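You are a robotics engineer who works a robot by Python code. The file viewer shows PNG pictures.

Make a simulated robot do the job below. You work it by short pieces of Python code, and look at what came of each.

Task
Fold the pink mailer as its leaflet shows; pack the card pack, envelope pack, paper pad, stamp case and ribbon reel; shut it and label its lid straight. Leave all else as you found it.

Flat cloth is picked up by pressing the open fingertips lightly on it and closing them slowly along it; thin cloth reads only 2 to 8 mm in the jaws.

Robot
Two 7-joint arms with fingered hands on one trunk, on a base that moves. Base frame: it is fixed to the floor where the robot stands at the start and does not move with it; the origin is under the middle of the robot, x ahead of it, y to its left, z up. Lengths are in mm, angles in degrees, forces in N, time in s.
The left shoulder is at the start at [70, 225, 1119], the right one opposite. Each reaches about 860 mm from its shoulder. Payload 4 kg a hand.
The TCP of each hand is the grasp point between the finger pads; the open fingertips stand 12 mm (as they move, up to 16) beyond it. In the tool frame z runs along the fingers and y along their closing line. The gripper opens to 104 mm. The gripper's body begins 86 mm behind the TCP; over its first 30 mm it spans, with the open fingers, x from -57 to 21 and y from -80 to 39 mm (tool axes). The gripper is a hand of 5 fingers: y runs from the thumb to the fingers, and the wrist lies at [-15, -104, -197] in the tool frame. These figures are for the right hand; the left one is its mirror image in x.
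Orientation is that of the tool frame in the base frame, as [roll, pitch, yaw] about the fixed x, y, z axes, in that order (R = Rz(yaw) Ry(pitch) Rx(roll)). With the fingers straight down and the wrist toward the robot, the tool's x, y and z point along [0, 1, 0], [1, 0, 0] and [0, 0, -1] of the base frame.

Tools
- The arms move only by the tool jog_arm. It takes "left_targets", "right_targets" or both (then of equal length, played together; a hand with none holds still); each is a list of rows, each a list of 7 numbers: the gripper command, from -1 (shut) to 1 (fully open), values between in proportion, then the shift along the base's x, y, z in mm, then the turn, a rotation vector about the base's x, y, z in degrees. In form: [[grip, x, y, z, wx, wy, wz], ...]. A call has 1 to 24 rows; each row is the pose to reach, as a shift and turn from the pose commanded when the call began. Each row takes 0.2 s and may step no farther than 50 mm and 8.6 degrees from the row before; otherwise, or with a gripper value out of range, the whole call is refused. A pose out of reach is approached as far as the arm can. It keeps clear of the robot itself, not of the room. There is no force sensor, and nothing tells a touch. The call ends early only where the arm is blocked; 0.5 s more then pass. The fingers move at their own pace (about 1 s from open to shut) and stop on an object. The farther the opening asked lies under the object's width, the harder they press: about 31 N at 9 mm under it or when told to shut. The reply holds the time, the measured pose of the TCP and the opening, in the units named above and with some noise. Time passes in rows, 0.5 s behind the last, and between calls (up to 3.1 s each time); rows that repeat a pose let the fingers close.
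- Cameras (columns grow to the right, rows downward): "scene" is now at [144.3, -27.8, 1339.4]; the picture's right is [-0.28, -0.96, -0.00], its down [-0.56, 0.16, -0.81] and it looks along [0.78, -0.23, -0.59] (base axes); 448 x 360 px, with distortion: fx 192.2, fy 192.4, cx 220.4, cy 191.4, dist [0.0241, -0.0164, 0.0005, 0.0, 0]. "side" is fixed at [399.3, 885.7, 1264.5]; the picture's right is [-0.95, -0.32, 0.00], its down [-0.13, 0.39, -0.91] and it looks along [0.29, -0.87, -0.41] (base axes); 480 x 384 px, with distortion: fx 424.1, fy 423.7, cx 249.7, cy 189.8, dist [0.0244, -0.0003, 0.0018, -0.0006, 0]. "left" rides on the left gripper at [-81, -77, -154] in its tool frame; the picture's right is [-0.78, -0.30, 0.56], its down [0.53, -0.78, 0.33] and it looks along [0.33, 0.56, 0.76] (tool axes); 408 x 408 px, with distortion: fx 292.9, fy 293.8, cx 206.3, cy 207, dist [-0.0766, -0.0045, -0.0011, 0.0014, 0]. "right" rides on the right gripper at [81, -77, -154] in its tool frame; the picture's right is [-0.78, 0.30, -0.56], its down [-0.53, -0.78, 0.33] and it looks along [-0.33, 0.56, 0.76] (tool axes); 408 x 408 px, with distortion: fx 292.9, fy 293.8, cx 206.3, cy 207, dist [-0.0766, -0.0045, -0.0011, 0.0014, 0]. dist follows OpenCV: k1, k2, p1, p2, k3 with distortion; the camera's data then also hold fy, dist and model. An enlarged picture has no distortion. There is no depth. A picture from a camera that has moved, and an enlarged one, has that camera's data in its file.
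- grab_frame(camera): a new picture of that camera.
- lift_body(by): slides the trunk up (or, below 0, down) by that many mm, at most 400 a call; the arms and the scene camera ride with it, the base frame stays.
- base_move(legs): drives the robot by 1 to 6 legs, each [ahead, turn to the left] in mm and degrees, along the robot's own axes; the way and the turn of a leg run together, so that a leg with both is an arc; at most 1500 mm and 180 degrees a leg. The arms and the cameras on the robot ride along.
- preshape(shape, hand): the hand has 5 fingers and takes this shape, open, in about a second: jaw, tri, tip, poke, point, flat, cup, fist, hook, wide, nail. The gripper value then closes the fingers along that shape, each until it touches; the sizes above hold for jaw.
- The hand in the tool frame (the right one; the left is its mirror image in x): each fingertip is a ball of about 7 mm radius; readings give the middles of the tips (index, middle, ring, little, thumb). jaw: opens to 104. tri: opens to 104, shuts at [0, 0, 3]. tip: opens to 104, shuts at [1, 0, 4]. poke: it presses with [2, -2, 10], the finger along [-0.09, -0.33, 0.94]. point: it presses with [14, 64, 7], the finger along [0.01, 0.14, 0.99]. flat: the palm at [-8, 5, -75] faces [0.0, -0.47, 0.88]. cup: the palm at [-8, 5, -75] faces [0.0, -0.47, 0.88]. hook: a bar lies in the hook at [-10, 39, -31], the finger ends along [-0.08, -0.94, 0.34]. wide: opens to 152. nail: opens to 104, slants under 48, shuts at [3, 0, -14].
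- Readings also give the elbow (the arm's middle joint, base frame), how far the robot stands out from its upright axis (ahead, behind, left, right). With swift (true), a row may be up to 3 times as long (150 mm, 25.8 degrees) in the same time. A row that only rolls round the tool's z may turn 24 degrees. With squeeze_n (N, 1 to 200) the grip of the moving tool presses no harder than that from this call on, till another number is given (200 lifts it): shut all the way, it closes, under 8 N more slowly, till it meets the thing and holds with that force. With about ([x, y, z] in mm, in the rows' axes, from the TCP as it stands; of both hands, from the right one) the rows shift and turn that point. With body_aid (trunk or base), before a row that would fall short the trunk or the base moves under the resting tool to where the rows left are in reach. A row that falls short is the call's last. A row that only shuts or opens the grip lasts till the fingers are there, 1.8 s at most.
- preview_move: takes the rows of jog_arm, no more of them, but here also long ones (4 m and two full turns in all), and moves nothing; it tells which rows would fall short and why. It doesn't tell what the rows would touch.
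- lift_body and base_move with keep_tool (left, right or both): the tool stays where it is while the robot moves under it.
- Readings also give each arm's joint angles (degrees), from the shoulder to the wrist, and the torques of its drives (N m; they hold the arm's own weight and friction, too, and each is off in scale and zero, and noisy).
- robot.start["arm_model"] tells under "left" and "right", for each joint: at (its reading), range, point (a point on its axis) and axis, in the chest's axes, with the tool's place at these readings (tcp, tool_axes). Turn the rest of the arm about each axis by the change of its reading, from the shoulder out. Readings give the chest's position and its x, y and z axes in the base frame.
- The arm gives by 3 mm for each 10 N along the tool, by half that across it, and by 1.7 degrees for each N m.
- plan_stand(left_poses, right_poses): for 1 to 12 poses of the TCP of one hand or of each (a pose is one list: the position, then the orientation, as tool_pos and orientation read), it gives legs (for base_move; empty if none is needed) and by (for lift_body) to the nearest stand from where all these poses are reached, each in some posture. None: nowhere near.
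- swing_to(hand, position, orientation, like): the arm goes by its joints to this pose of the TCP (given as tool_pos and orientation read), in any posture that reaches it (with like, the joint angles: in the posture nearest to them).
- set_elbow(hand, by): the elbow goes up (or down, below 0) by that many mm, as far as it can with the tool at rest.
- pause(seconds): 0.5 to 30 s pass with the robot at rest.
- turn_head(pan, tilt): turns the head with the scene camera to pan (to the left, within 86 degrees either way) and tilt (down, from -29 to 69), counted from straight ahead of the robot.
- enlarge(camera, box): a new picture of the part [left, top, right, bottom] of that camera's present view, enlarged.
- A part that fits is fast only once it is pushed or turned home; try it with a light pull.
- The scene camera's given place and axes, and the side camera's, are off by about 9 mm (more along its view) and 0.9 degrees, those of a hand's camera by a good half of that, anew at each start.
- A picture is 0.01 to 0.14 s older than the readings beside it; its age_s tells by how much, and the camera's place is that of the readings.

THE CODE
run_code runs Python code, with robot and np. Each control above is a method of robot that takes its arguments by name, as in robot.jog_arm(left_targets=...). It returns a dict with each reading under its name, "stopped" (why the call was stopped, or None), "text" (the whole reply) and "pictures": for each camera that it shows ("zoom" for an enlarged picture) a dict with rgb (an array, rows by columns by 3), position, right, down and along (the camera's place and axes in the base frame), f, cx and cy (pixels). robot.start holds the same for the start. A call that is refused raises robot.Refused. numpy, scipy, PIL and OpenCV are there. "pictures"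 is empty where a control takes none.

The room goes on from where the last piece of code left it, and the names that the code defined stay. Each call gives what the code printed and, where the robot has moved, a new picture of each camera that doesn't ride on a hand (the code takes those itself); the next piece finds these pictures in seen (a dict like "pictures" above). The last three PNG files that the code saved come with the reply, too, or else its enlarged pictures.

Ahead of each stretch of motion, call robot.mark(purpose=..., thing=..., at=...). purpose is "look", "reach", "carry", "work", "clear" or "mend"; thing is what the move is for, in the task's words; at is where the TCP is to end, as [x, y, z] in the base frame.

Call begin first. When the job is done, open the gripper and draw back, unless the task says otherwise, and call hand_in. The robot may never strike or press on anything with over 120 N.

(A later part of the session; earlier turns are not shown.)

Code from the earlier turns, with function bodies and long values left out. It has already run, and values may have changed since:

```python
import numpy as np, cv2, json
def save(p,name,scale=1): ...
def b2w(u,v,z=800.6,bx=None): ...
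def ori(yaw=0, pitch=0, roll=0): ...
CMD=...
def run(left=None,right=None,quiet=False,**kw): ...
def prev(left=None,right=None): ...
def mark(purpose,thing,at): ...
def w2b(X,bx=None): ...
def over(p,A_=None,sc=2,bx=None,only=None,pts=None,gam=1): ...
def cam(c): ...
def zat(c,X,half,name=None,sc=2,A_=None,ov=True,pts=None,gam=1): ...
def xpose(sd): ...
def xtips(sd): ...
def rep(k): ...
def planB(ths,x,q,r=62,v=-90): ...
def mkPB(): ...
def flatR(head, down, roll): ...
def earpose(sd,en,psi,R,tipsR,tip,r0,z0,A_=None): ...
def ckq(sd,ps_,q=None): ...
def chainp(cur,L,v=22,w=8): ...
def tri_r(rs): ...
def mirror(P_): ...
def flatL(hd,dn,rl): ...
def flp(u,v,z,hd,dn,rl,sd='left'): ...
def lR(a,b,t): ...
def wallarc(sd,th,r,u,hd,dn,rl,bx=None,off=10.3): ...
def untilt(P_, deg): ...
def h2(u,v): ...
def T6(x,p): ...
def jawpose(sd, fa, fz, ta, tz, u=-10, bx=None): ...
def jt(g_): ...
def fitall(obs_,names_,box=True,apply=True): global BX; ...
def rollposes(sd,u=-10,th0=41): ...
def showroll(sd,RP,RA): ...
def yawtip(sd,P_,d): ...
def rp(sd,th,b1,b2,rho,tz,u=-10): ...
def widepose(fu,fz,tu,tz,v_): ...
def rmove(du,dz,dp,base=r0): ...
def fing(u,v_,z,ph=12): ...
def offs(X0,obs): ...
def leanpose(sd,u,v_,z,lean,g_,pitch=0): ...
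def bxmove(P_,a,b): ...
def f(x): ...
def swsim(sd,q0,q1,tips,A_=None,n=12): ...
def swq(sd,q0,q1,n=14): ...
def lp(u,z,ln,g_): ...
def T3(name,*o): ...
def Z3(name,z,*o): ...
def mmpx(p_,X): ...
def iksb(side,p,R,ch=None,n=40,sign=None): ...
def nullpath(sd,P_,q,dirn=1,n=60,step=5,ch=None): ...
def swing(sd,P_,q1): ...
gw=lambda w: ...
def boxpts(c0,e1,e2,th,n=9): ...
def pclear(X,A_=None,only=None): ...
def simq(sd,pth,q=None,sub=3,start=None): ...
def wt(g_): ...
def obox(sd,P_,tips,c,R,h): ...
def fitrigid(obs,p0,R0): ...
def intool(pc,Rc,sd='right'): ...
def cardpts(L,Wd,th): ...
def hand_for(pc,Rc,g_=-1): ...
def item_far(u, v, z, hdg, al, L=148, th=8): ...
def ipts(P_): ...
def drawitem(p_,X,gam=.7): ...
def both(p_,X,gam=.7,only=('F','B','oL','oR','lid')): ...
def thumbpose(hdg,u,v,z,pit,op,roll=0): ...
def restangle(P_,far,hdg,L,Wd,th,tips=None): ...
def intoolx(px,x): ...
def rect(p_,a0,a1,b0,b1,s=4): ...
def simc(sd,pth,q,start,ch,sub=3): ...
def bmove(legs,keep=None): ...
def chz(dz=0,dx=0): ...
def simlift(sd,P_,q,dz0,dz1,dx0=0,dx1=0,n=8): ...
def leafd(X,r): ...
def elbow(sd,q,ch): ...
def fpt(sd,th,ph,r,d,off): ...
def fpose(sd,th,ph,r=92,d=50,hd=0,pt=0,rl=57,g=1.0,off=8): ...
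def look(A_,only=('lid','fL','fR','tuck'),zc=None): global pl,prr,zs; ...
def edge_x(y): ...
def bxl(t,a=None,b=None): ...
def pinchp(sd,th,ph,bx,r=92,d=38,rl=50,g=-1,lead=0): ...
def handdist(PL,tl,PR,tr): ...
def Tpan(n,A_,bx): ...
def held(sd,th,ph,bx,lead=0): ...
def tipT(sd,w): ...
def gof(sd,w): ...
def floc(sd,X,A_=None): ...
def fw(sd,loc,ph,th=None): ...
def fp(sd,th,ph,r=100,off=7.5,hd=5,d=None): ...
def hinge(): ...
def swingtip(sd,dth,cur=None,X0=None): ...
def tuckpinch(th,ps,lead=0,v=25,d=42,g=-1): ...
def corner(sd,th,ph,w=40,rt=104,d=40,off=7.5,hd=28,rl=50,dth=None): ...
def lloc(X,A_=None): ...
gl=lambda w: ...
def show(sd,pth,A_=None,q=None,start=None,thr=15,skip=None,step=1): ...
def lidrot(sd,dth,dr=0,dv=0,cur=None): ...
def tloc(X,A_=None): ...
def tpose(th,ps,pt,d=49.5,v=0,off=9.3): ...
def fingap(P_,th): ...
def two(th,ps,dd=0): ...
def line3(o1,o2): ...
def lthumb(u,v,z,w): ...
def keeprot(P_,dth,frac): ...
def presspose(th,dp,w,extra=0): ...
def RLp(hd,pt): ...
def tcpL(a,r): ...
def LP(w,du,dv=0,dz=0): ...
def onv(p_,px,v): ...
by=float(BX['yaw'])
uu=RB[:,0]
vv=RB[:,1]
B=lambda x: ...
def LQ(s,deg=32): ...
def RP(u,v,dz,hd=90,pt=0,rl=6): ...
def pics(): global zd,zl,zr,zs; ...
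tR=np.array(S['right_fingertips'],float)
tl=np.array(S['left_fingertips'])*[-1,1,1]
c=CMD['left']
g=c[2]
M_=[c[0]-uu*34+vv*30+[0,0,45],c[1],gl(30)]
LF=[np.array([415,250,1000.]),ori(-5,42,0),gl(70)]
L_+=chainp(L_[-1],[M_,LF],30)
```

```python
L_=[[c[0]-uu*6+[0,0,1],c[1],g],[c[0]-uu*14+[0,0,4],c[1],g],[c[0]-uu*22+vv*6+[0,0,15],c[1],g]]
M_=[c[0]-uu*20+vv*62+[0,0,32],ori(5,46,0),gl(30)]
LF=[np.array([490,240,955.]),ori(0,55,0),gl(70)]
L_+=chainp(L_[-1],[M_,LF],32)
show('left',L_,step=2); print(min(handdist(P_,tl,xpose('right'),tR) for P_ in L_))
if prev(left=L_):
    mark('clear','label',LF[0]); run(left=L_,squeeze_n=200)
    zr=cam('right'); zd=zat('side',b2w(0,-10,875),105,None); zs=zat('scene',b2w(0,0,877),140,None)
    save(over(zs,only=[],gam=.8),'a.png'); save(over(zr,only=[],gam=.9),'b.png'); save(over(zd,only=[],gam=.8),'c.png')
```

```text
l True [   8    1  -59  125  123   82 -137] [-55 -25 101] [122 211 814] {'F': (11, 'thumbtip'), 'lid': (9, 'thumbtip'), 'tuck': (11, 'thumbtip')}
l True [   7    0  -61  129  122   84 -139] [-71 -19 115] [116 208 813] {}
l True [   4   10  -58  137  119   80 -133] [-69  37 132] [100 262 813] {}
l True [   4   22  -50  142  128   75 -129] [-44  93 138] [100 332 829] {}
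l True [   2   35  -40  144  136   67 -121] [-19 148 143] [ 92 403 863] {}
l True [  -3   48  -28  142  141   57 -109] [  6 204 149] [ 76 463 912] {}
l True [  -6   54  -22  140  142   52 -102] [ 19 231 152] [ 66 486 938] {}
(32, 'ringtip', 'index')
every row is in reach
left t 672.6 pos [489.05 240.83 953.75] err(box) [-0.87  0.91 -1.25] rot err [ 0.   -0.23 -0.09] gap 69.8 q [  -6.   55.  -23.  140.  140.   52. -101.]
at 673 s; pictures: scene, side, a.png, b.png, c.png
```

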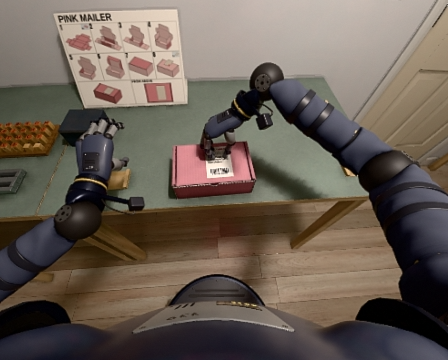

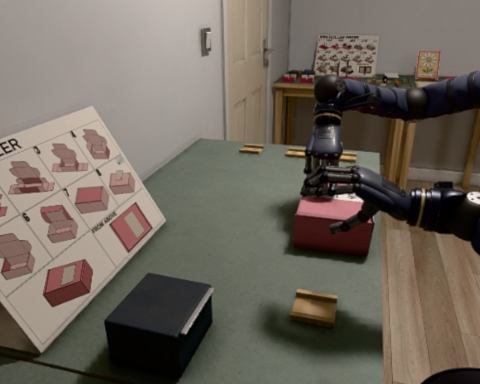

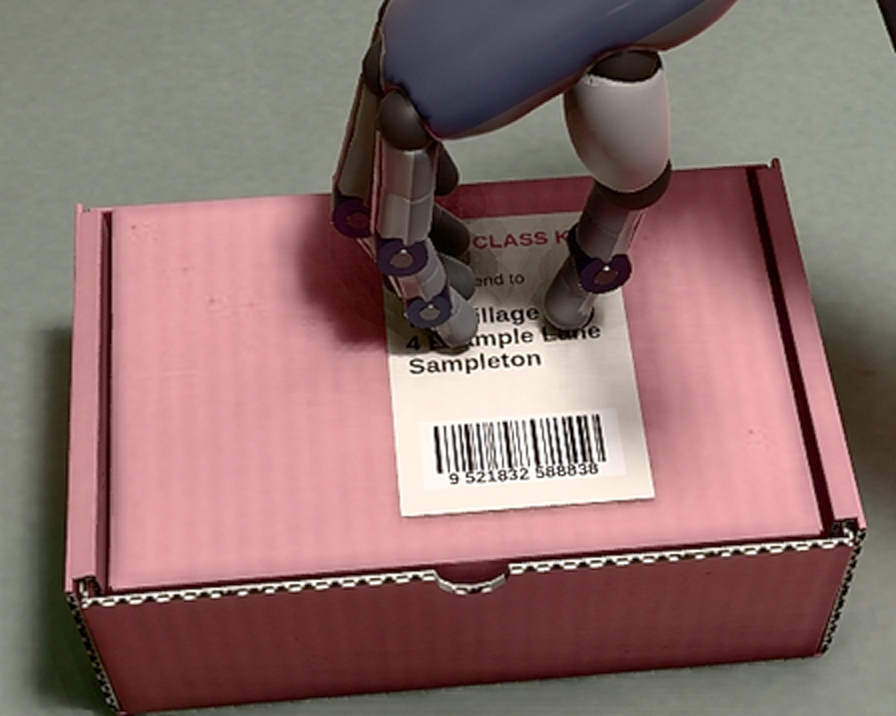

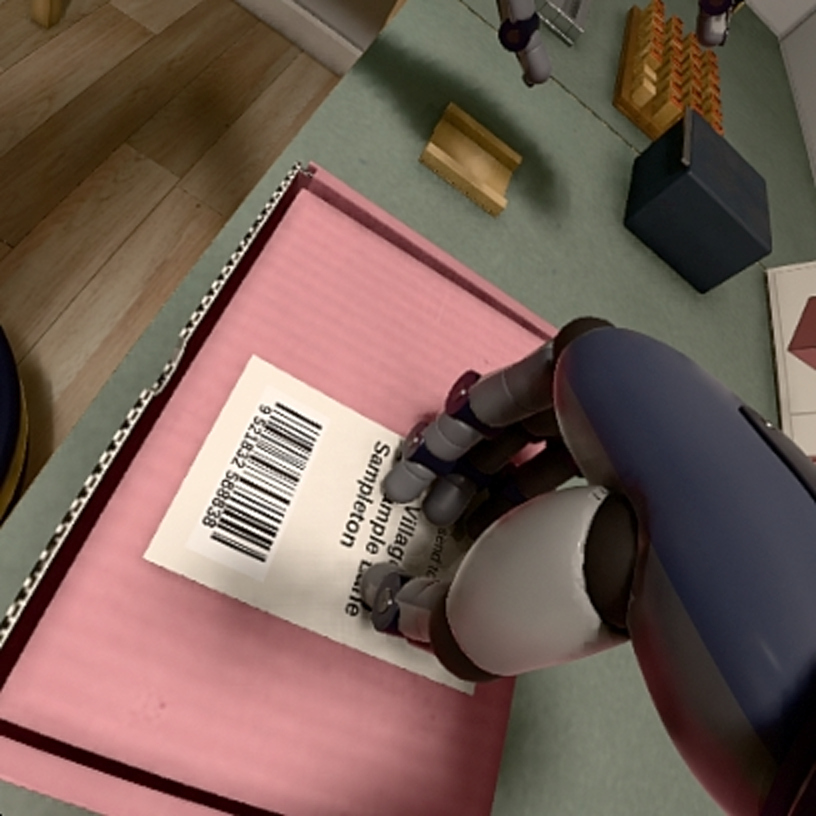

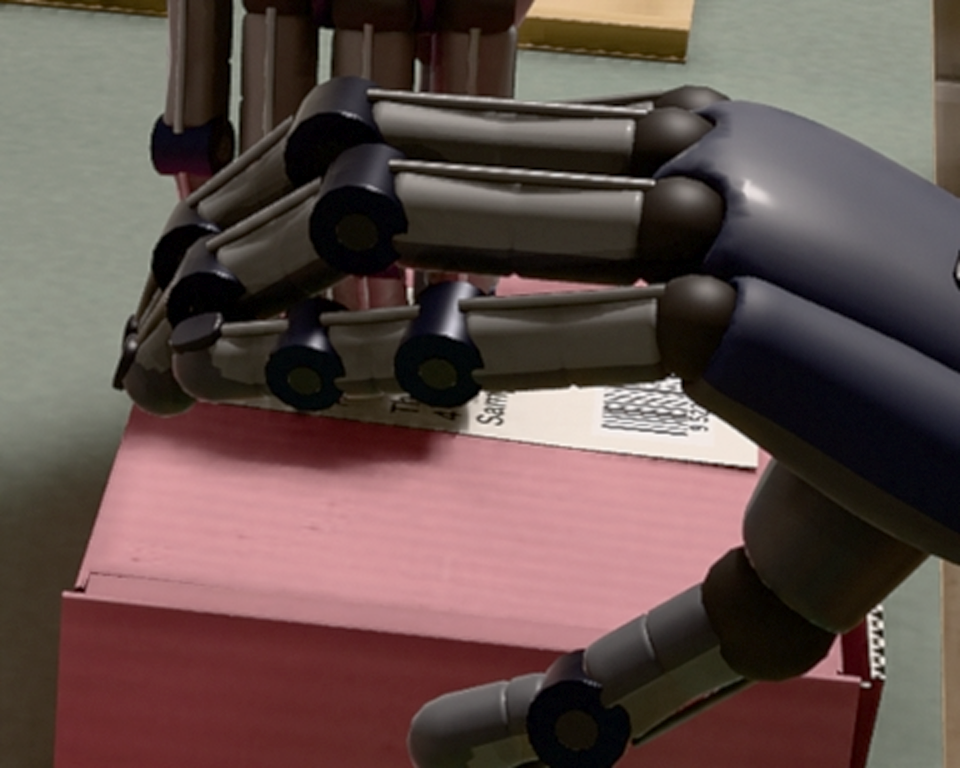

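```python
def RP2(u,dz,w,pt=2,rl=6.5):
    t=jt(w/52-1); R_=ori(by+89,pt,rl); tips=t@R_.T
    m=np.array([*( (tips[1]@uu)*uu+((tips[1]+tips[4])@vv/2)*vv)[:2], tips[[0,1,4],2].mean()])
    return [b2w(u,-19.5,877.3+(u-57)*3.0/128+7.5+dz)-m,R_,gw(w+4)]
c=CMD['right']
def dab(u,w,dz=-5.5): return [RP2(u,9,w),RP2(u,1,w),RP2(u,dz,w),RP2(u,dz,w),RP2(u,5,w)]
pth=[[c[0]+[0,0,12],c[1],c[2]]]+dab(-4,20)+dab(-31,20)
for P_ in (RP2(-4,0,20),RP2(-31,0,20),RP2(-32,0,42),RP2(44,0,42)):
    print(w2b(jt((76*(P_[2]+1)-4)/52-1)@P_[1].T+P_[0]).round(1).tolist())
print(w2b(tR@RP2(-4,0,20)[1].T+RP2(-4,0,20)[0]).round(1).tolist())
show('right',pth,step=3)
if prev(right=pth):
    mark('work','label',pth[-2][0]); run(right=pth[:-1])
    print(w2b(xtips('right')).round(1))
    zr=cam('right'); zs=zat('scene',b2w(0,0,877),140,None)
    save(over(zs,only=[],gam=.8),'a.png'); save(over(zr,only=[],gam=.9),'b.png')
```

```text
[[-20.9, -1.8, 81.4], [-4.0, -2.1, 79.3], [12.6, -1.5, 81.4], [29.0, -1.2, 93.0], [-15.5, -36.9, 80.5]]
[[-47.9, -1.8, 80.7], [-31.0, -2.1, 78.6], [-14.4, -1.5, 80.8], [2.0, -1.2, 92.4], [-42.5, -36.9, 79.8]]
[[-48.8, 9.2, 81.0], [-32.0, 8.9, 78.7], [-15.2, 9.5, 80.9], [1.3, 8.6, 93.9], [-44.0, -47.9, 79.4]]
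[[27.2, 9.2, 82.8], [44.0, 8.9, 80.5], [60.8, 9.5, 82.6], [77.3, 8.6, 95.7], [32.0, -47.9, 81.2]]
[[-20.8, -2.3, 83.0], [-3.2, -2.5, 81.0], [13.5, -1.9, 84.2], [28.7, -0.2, 94.3], [-15.1, -37.4, 83.1]]
r True [ 65  23 -62  86  92 -79 -38] [ 14 -20  92] [ 348 -343 1019] {'lid': (4, 'middletip')}
r True [ 62  26 -61  91  93 -77 -36] [-15 -19  81] [ 335 -357 1005] {'lid': (-6, 'middletip')}
r True [ 61  29 -61  99  93 -77 -31] [-42 -19  95] [ 328 -371 1006] {'lid': (9, 'middletip')}
r True [ 60  29 -61  98  92 -76 -33] [-42 -19  80] [ 325 -371 1000] {'lid': (-6, 'middletip')}
r True [ 61  29 -61  98  93 -77 -32] [-42 -19  91] [ 327 -371 1004] {'lid': (5, 'middletip')}
every row is in reach
right t 674.9 pos [451.75 -13.64 888.13] err(box) [0.02 1.24 4.9 ] rot err [-0.18 -0.75 -0.26] gap 23.2 q [ 61.  29. -62. 100.  92. -75. -31.]
[[-47.3   1.8  81.8]
 [-31.3   0.3  79.5]
 [-13.6   1.2  83.1]
 [  1.9   2.7  93.3]
 [-41.7 -38.2  81.3]]
at 675 s; pictures: scene, side, a.png, b.png
```

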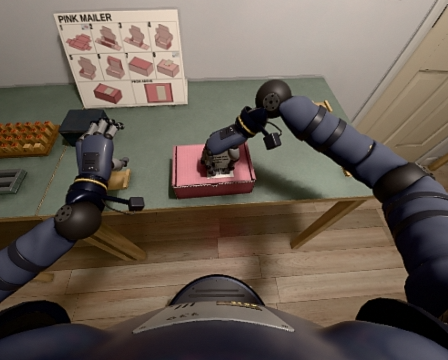

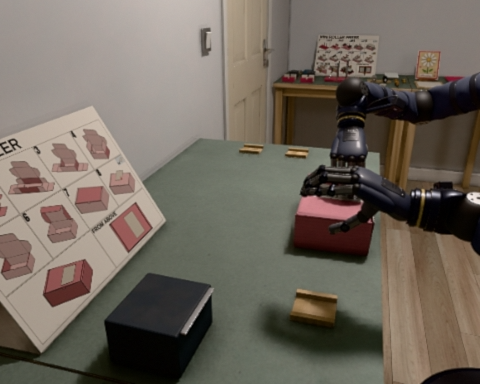

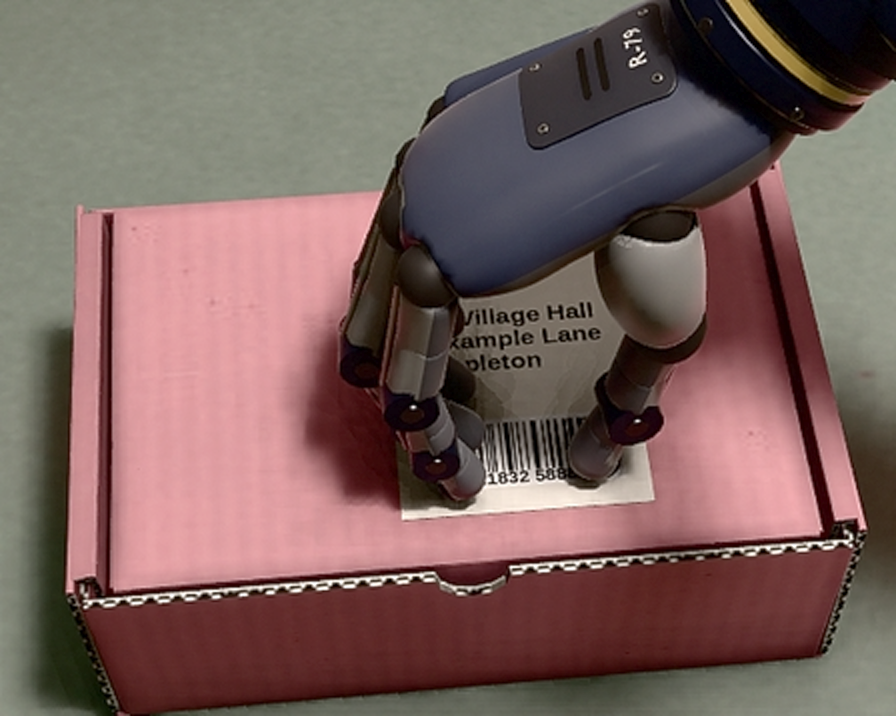

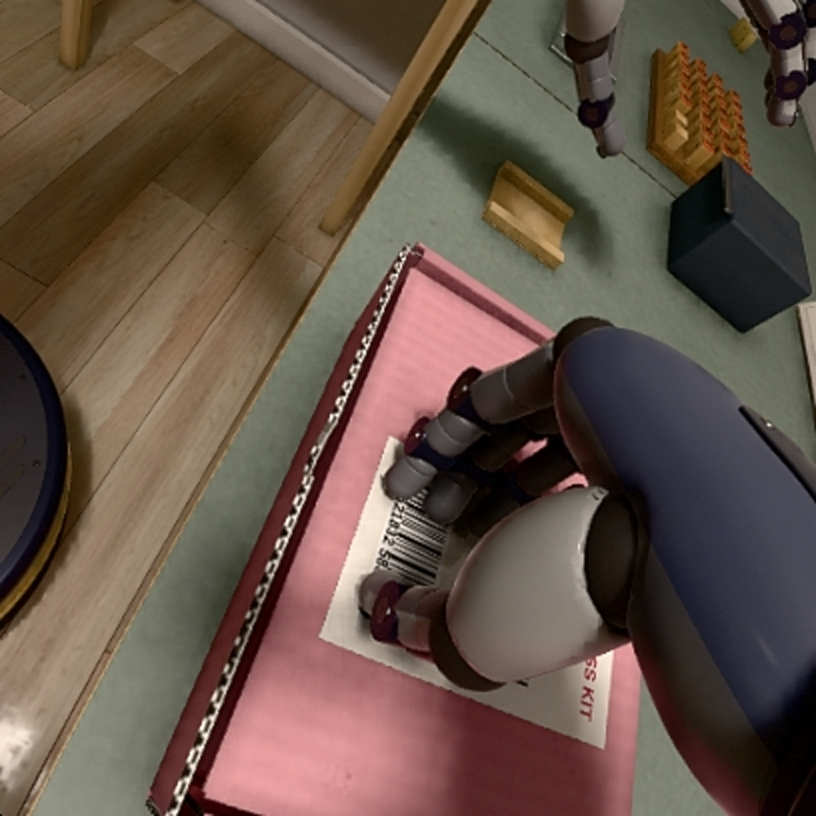

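```python
c=CMD['right']
def dab(u,w,dz=-6.5): return [RP2(u,9,w),RP2(u,1,w),RP2(u,dz,w),RP2(u,dz,w),RP2(u,5,w)]
pth=[[c[0]+[0,0,12],c[1],c[2]],RP2(-32,9,34)]+dab(-33,42)+dab(6,42)+dab(43,42)
mark('work','label',pth[-2][0]); run(right=pth[:-1]); print(w2b(xtips('right')).round(1))
c=CMD['right']
U=[c[0]+[0,0,14],c[1],c[2]]; U2=[c[0]+[0,0,45]-vv*8,c[1],gw(56)]
RF=[b2w(0,-210,985),ori(by+50,12,5),gw(100)]
p2=[U]+chainp(U,[U2,RF],32)
show('right',p2,step=3)
if prev(right=p2):
    mark('clear','label',RF[0]); run(right=p2)
zs=zat('scene',b2w(0,0,870),140,None); zr=zat('right',b2w(0,-10,870),130,None); zl=zat('left',b2w(0,0,850),130,None)
save(over(zs,only=[],gam=.9),'a.png'); save(over(zr,only=[],gam=.9),'b.png'); save(cam('side'),'c.png',2)
```

```text
right t 678.3 pos [523.91  -8.34 889.47] err(box) [-1.55  0.22  4.43] rot err [-0.34 -0.46 -0.12] gap 45.8 q [ 66.  22. -62.  79.  94. -78. -43.]
[[ 25.   11.2  84.6]
 [ 41.9  10.1  82. ]
 [ 58.5  11.7  84.4]
 [ 74.8  12.7  94.4]
 [ 30.3 -51.2  82.5]]
r True [ 66  21 -61  79  95 -79 -42] [ 32 -19  96] [ 355 -331 1025] {'B': (13, 'ringtip'), 'lid': (6, 'middletip')}
r True [ 67  28 -58  86  97 -79 -36] [ 28 -53 135] [ 344 -368 1036] {}
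r True [ 62  45 -51 100  96 -72 -24] [  14 -132  158] [ 285 -449 1039] {}
r True [ 56  61 -45 109  96 -62 -15] [   0 -210  182] [ 213 -508 1058] {}
every row is in reach
right t 680.8 pos [ 510.76 -201.85  985.24] err(box) [ 0.69 -0.55  0.24] rot err [-0.35 -0.19 -0.23] gap 97.0 q [ 56.  61. -44. 110.  95. -63. -14.]
at 681 s; pictures: scene, side, a.png, b.png, c.png
```

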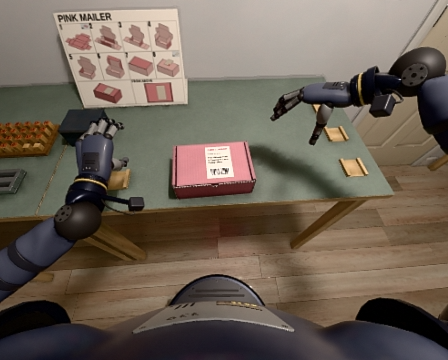

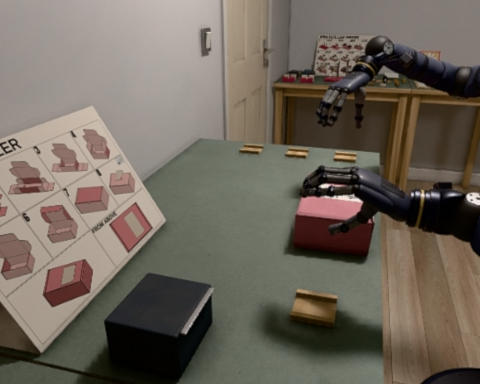

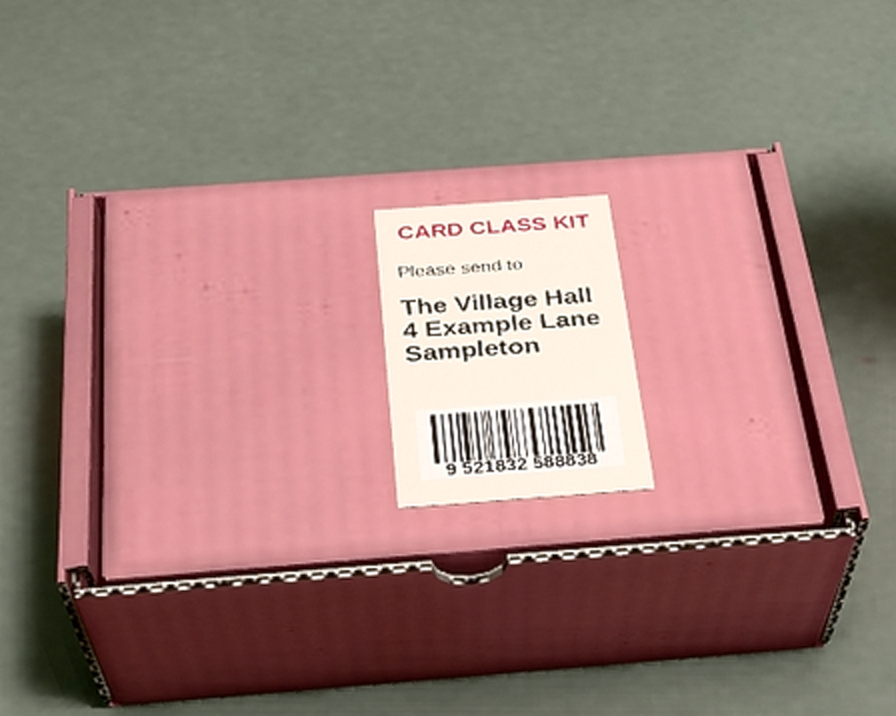

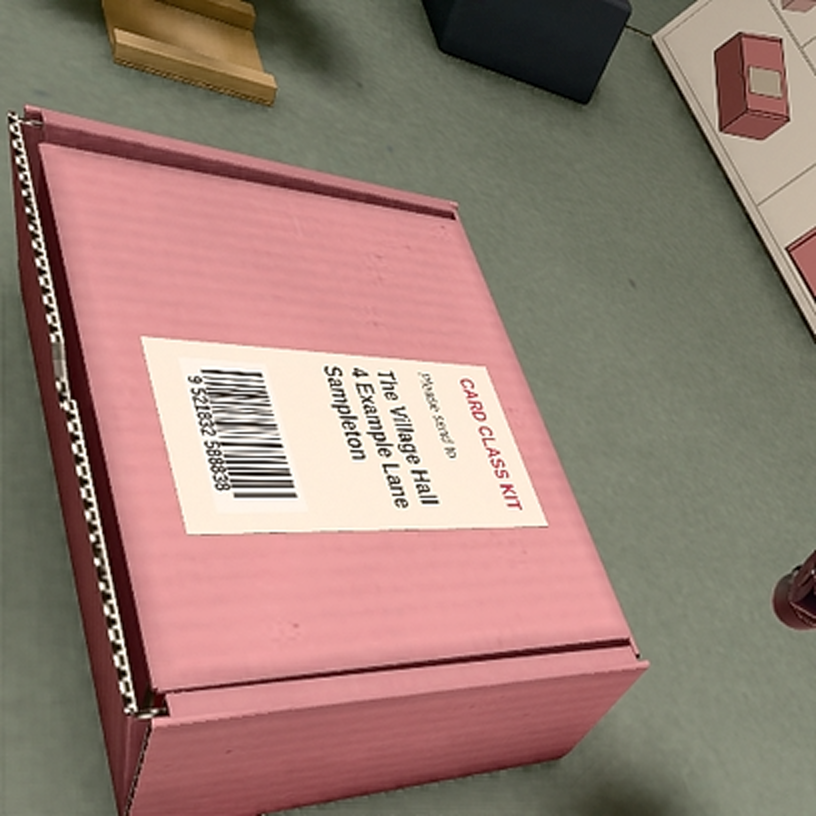

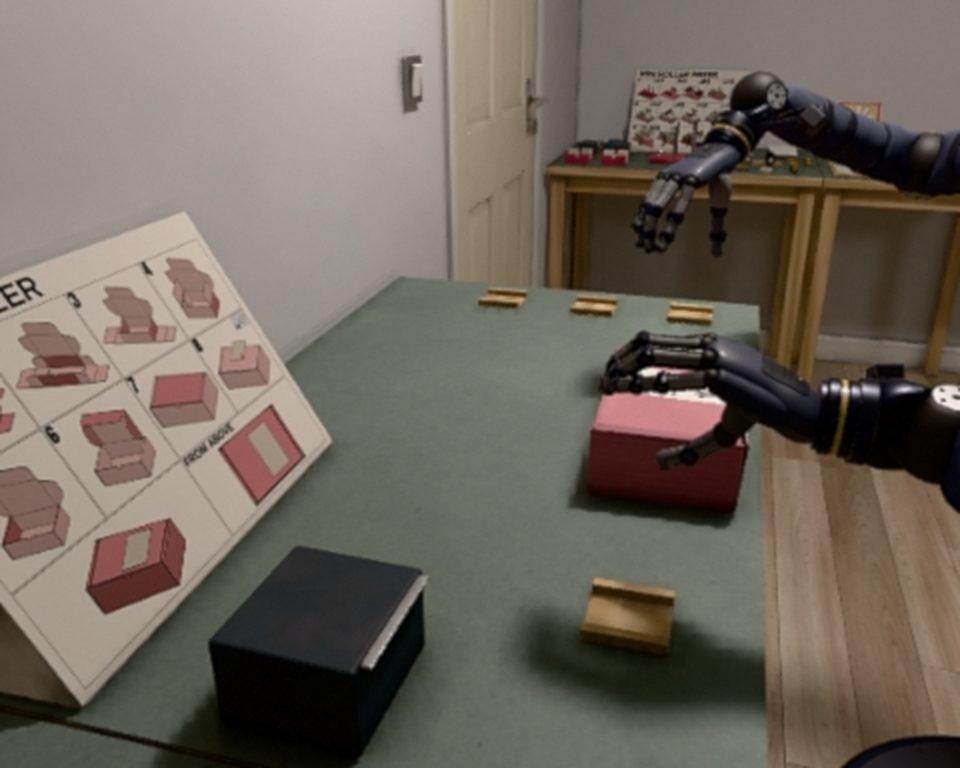

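```python
obs=[(zs,h2(69,190),'oL',[76,191.5,-3]),(zs,h2(57,582),'oL',[-76,191.5,-3]),(zs,h2(869,517),'oR',[-76,-191.5,-3]),(zs,h2(779,144),'oR',[76,-191.5,-3]),
     (zr,h2(459,202),'oL',[76,191.5,-3]),(zr,h2(25,105),'oL',[-76,191.5,-3]),(zr,h2(650,662),'oR',[76,-191.5,-3]),(zr,h2(152,721),'oR',[-76,-191.5,-3]),
     (zr,h2(565,757),'oR',[76,-116,-3]),(zs,h2(112,705),'F',[-74.5,113,-3]),(zs,h2(823,644),'F',[-74.5,-113,-3]),
     (zs,h2(78,598),'F',[-149.5,113,-3]),(zs,h2(853,534),'F',[-149.5,-113,-3]),(zr,h2(8,113),'F',[-149.5,113,-3]),(zr,h2(123,714),'F',[-149.5,-113,-3])]
fitall(obs,['F','oL','oR'],apply=False); fitall(obs,['F'],apply=True)
C={}
for n,a,b in (('FL',(374,210),(485,366)),('FR',(608,194),(549,525)),('NR',(654,489),(187,534)),('NL',(398,508),(140,336)),('lidFL',(105,580),(40,143)),('lidFR',(824,521),(155,692)),('lidRL',(106,194),(457,221)),('lidRR',(747,150),(630,638))):
    C[n]=w2b(T3(n,(zs,a),(zr,b))); print('   ',C[n].round(1))
an=lambda d:np.degrees(np.arctan2(d[1],d[0]))
print('label',an(C['FL']-C['NL']),an(C['FR']-C['NR']),an(C['FL']-C['FR'])-90,an(C['NL']-C['NR'])-90,'centre',np.mean([C[k] for k in('FL','FR','NL','NR')],0))
print('lid',an(C['lidFL']-C['lidFR'])-90,an(C['lidRL']-C['lidRR'])-90,'centre',np.mean([C[k] for k in C if 'lid' in k],0))
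s0=robot.start['pictures']['side']['rgb']; s1=cam('side')['rgb']
save(np.hstack([s0,s1]),'a.png',2); save(over(zl,only=[],gam=.7),'b.png')
```

```text
BX [492.7   8.2   5. ] {'F': np.float64(86.2), 'oL': np.float64(89.6), 'oR': np.float64(90.3)} res [0.6 0.2 0.6 0.7 0.6 0.8 1.3 0.7 1.  2.9 2.6 0.7 1.7 0.9 1.6]
BX [492.7   8.5   5. ] {'F': np.float64(86.2)} res [0.6 0.4 0.6 0.9 0.7 0.7 1.3 0.6 0.9 2.7 2.8 1.  1.5 1.1 1.8]
FL [548.2  32.9 876.8] [0.4, 0.4]
    [57.4 19.5 73.8]
FR [555.1 -43.4 876.5] [0.7, 0.7]
    [ 57.6 -57.1  73.5]
NR [440.7 -53.1 872.3] [0.6, 0.6]
    [-57.1 -56.9  69.3]
NL [434.1  23.  872.8] [0.5, 0.5]
    [-57.1  19.5  69.8]
lidFL [410.9 107.2 871.6] [0.1, 0.1]
    [-72.9 105.4  68.6]
lidFR [ 429.8 -103.4  870.7] [0.9, 0.9]
    [ -72.4 -106.    67.7]
lidRL [555.9 120.3 876.4] [0.3, 0.3]
    [ 72.6 105.9  73.4]
lidRR [574.7 -90.8 875.6] [1.3, 1.3]
    [  73.1 -106.    72.6]
label -0.0092202559235121 -0.10972698258541394 0.1931371954111114 0.006853163244812777 centre [  0.21 -18.76  71.61]
lid 0.14969128881513427 0.13573565269916799 centre [ 0.12 -0.17 70.57]
at 681 s; pictures: a.png, b.png
```

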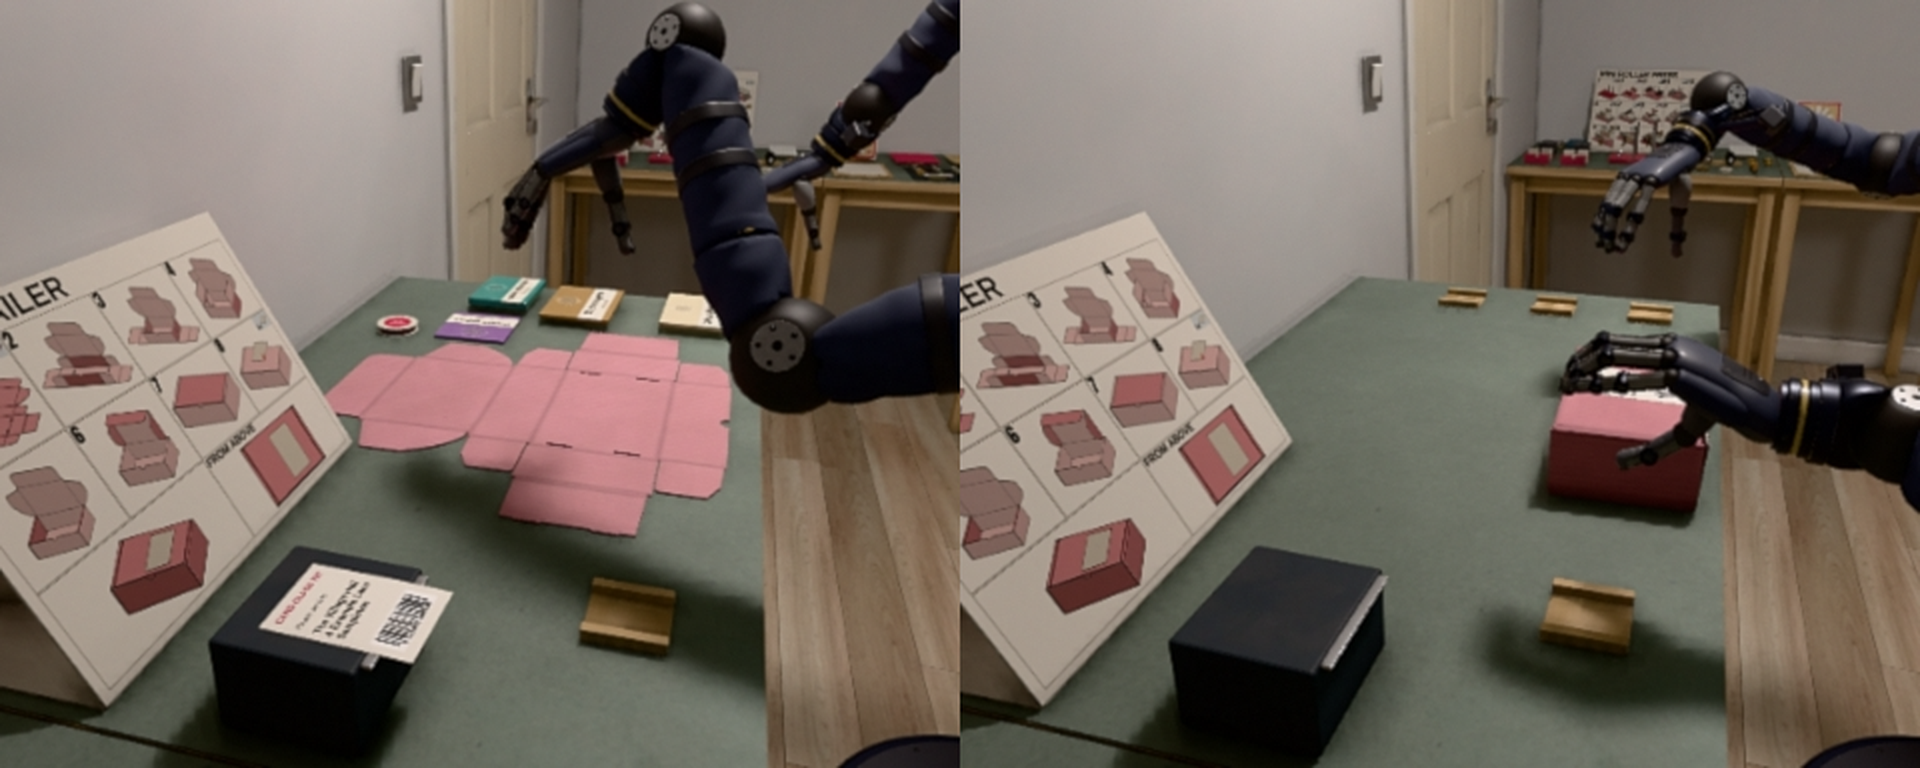

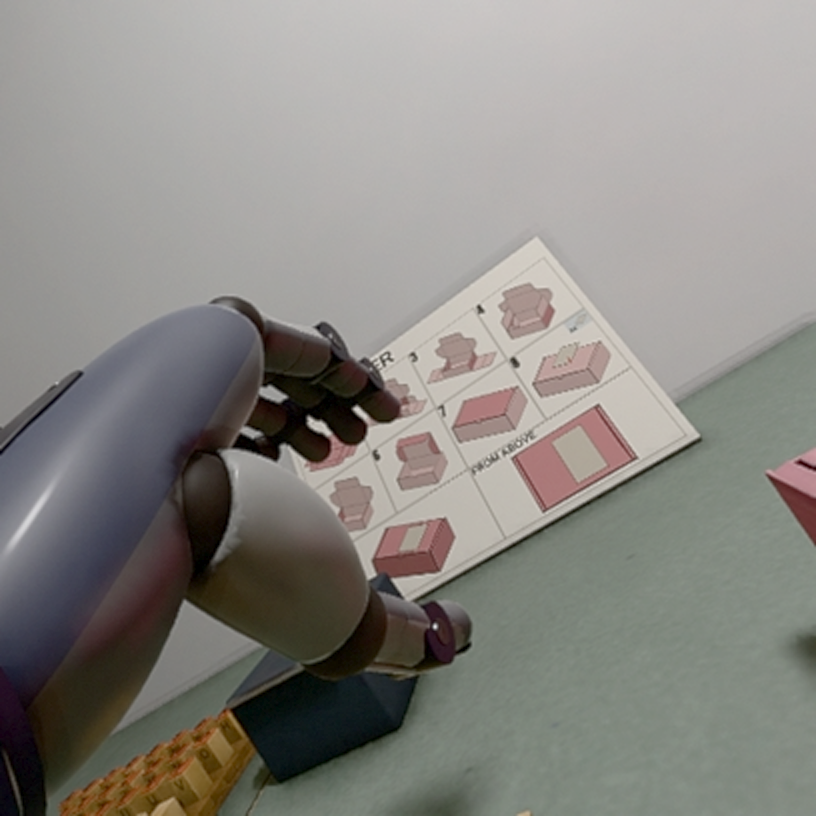

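Request:
hand_in()

```text
Handed in.
```

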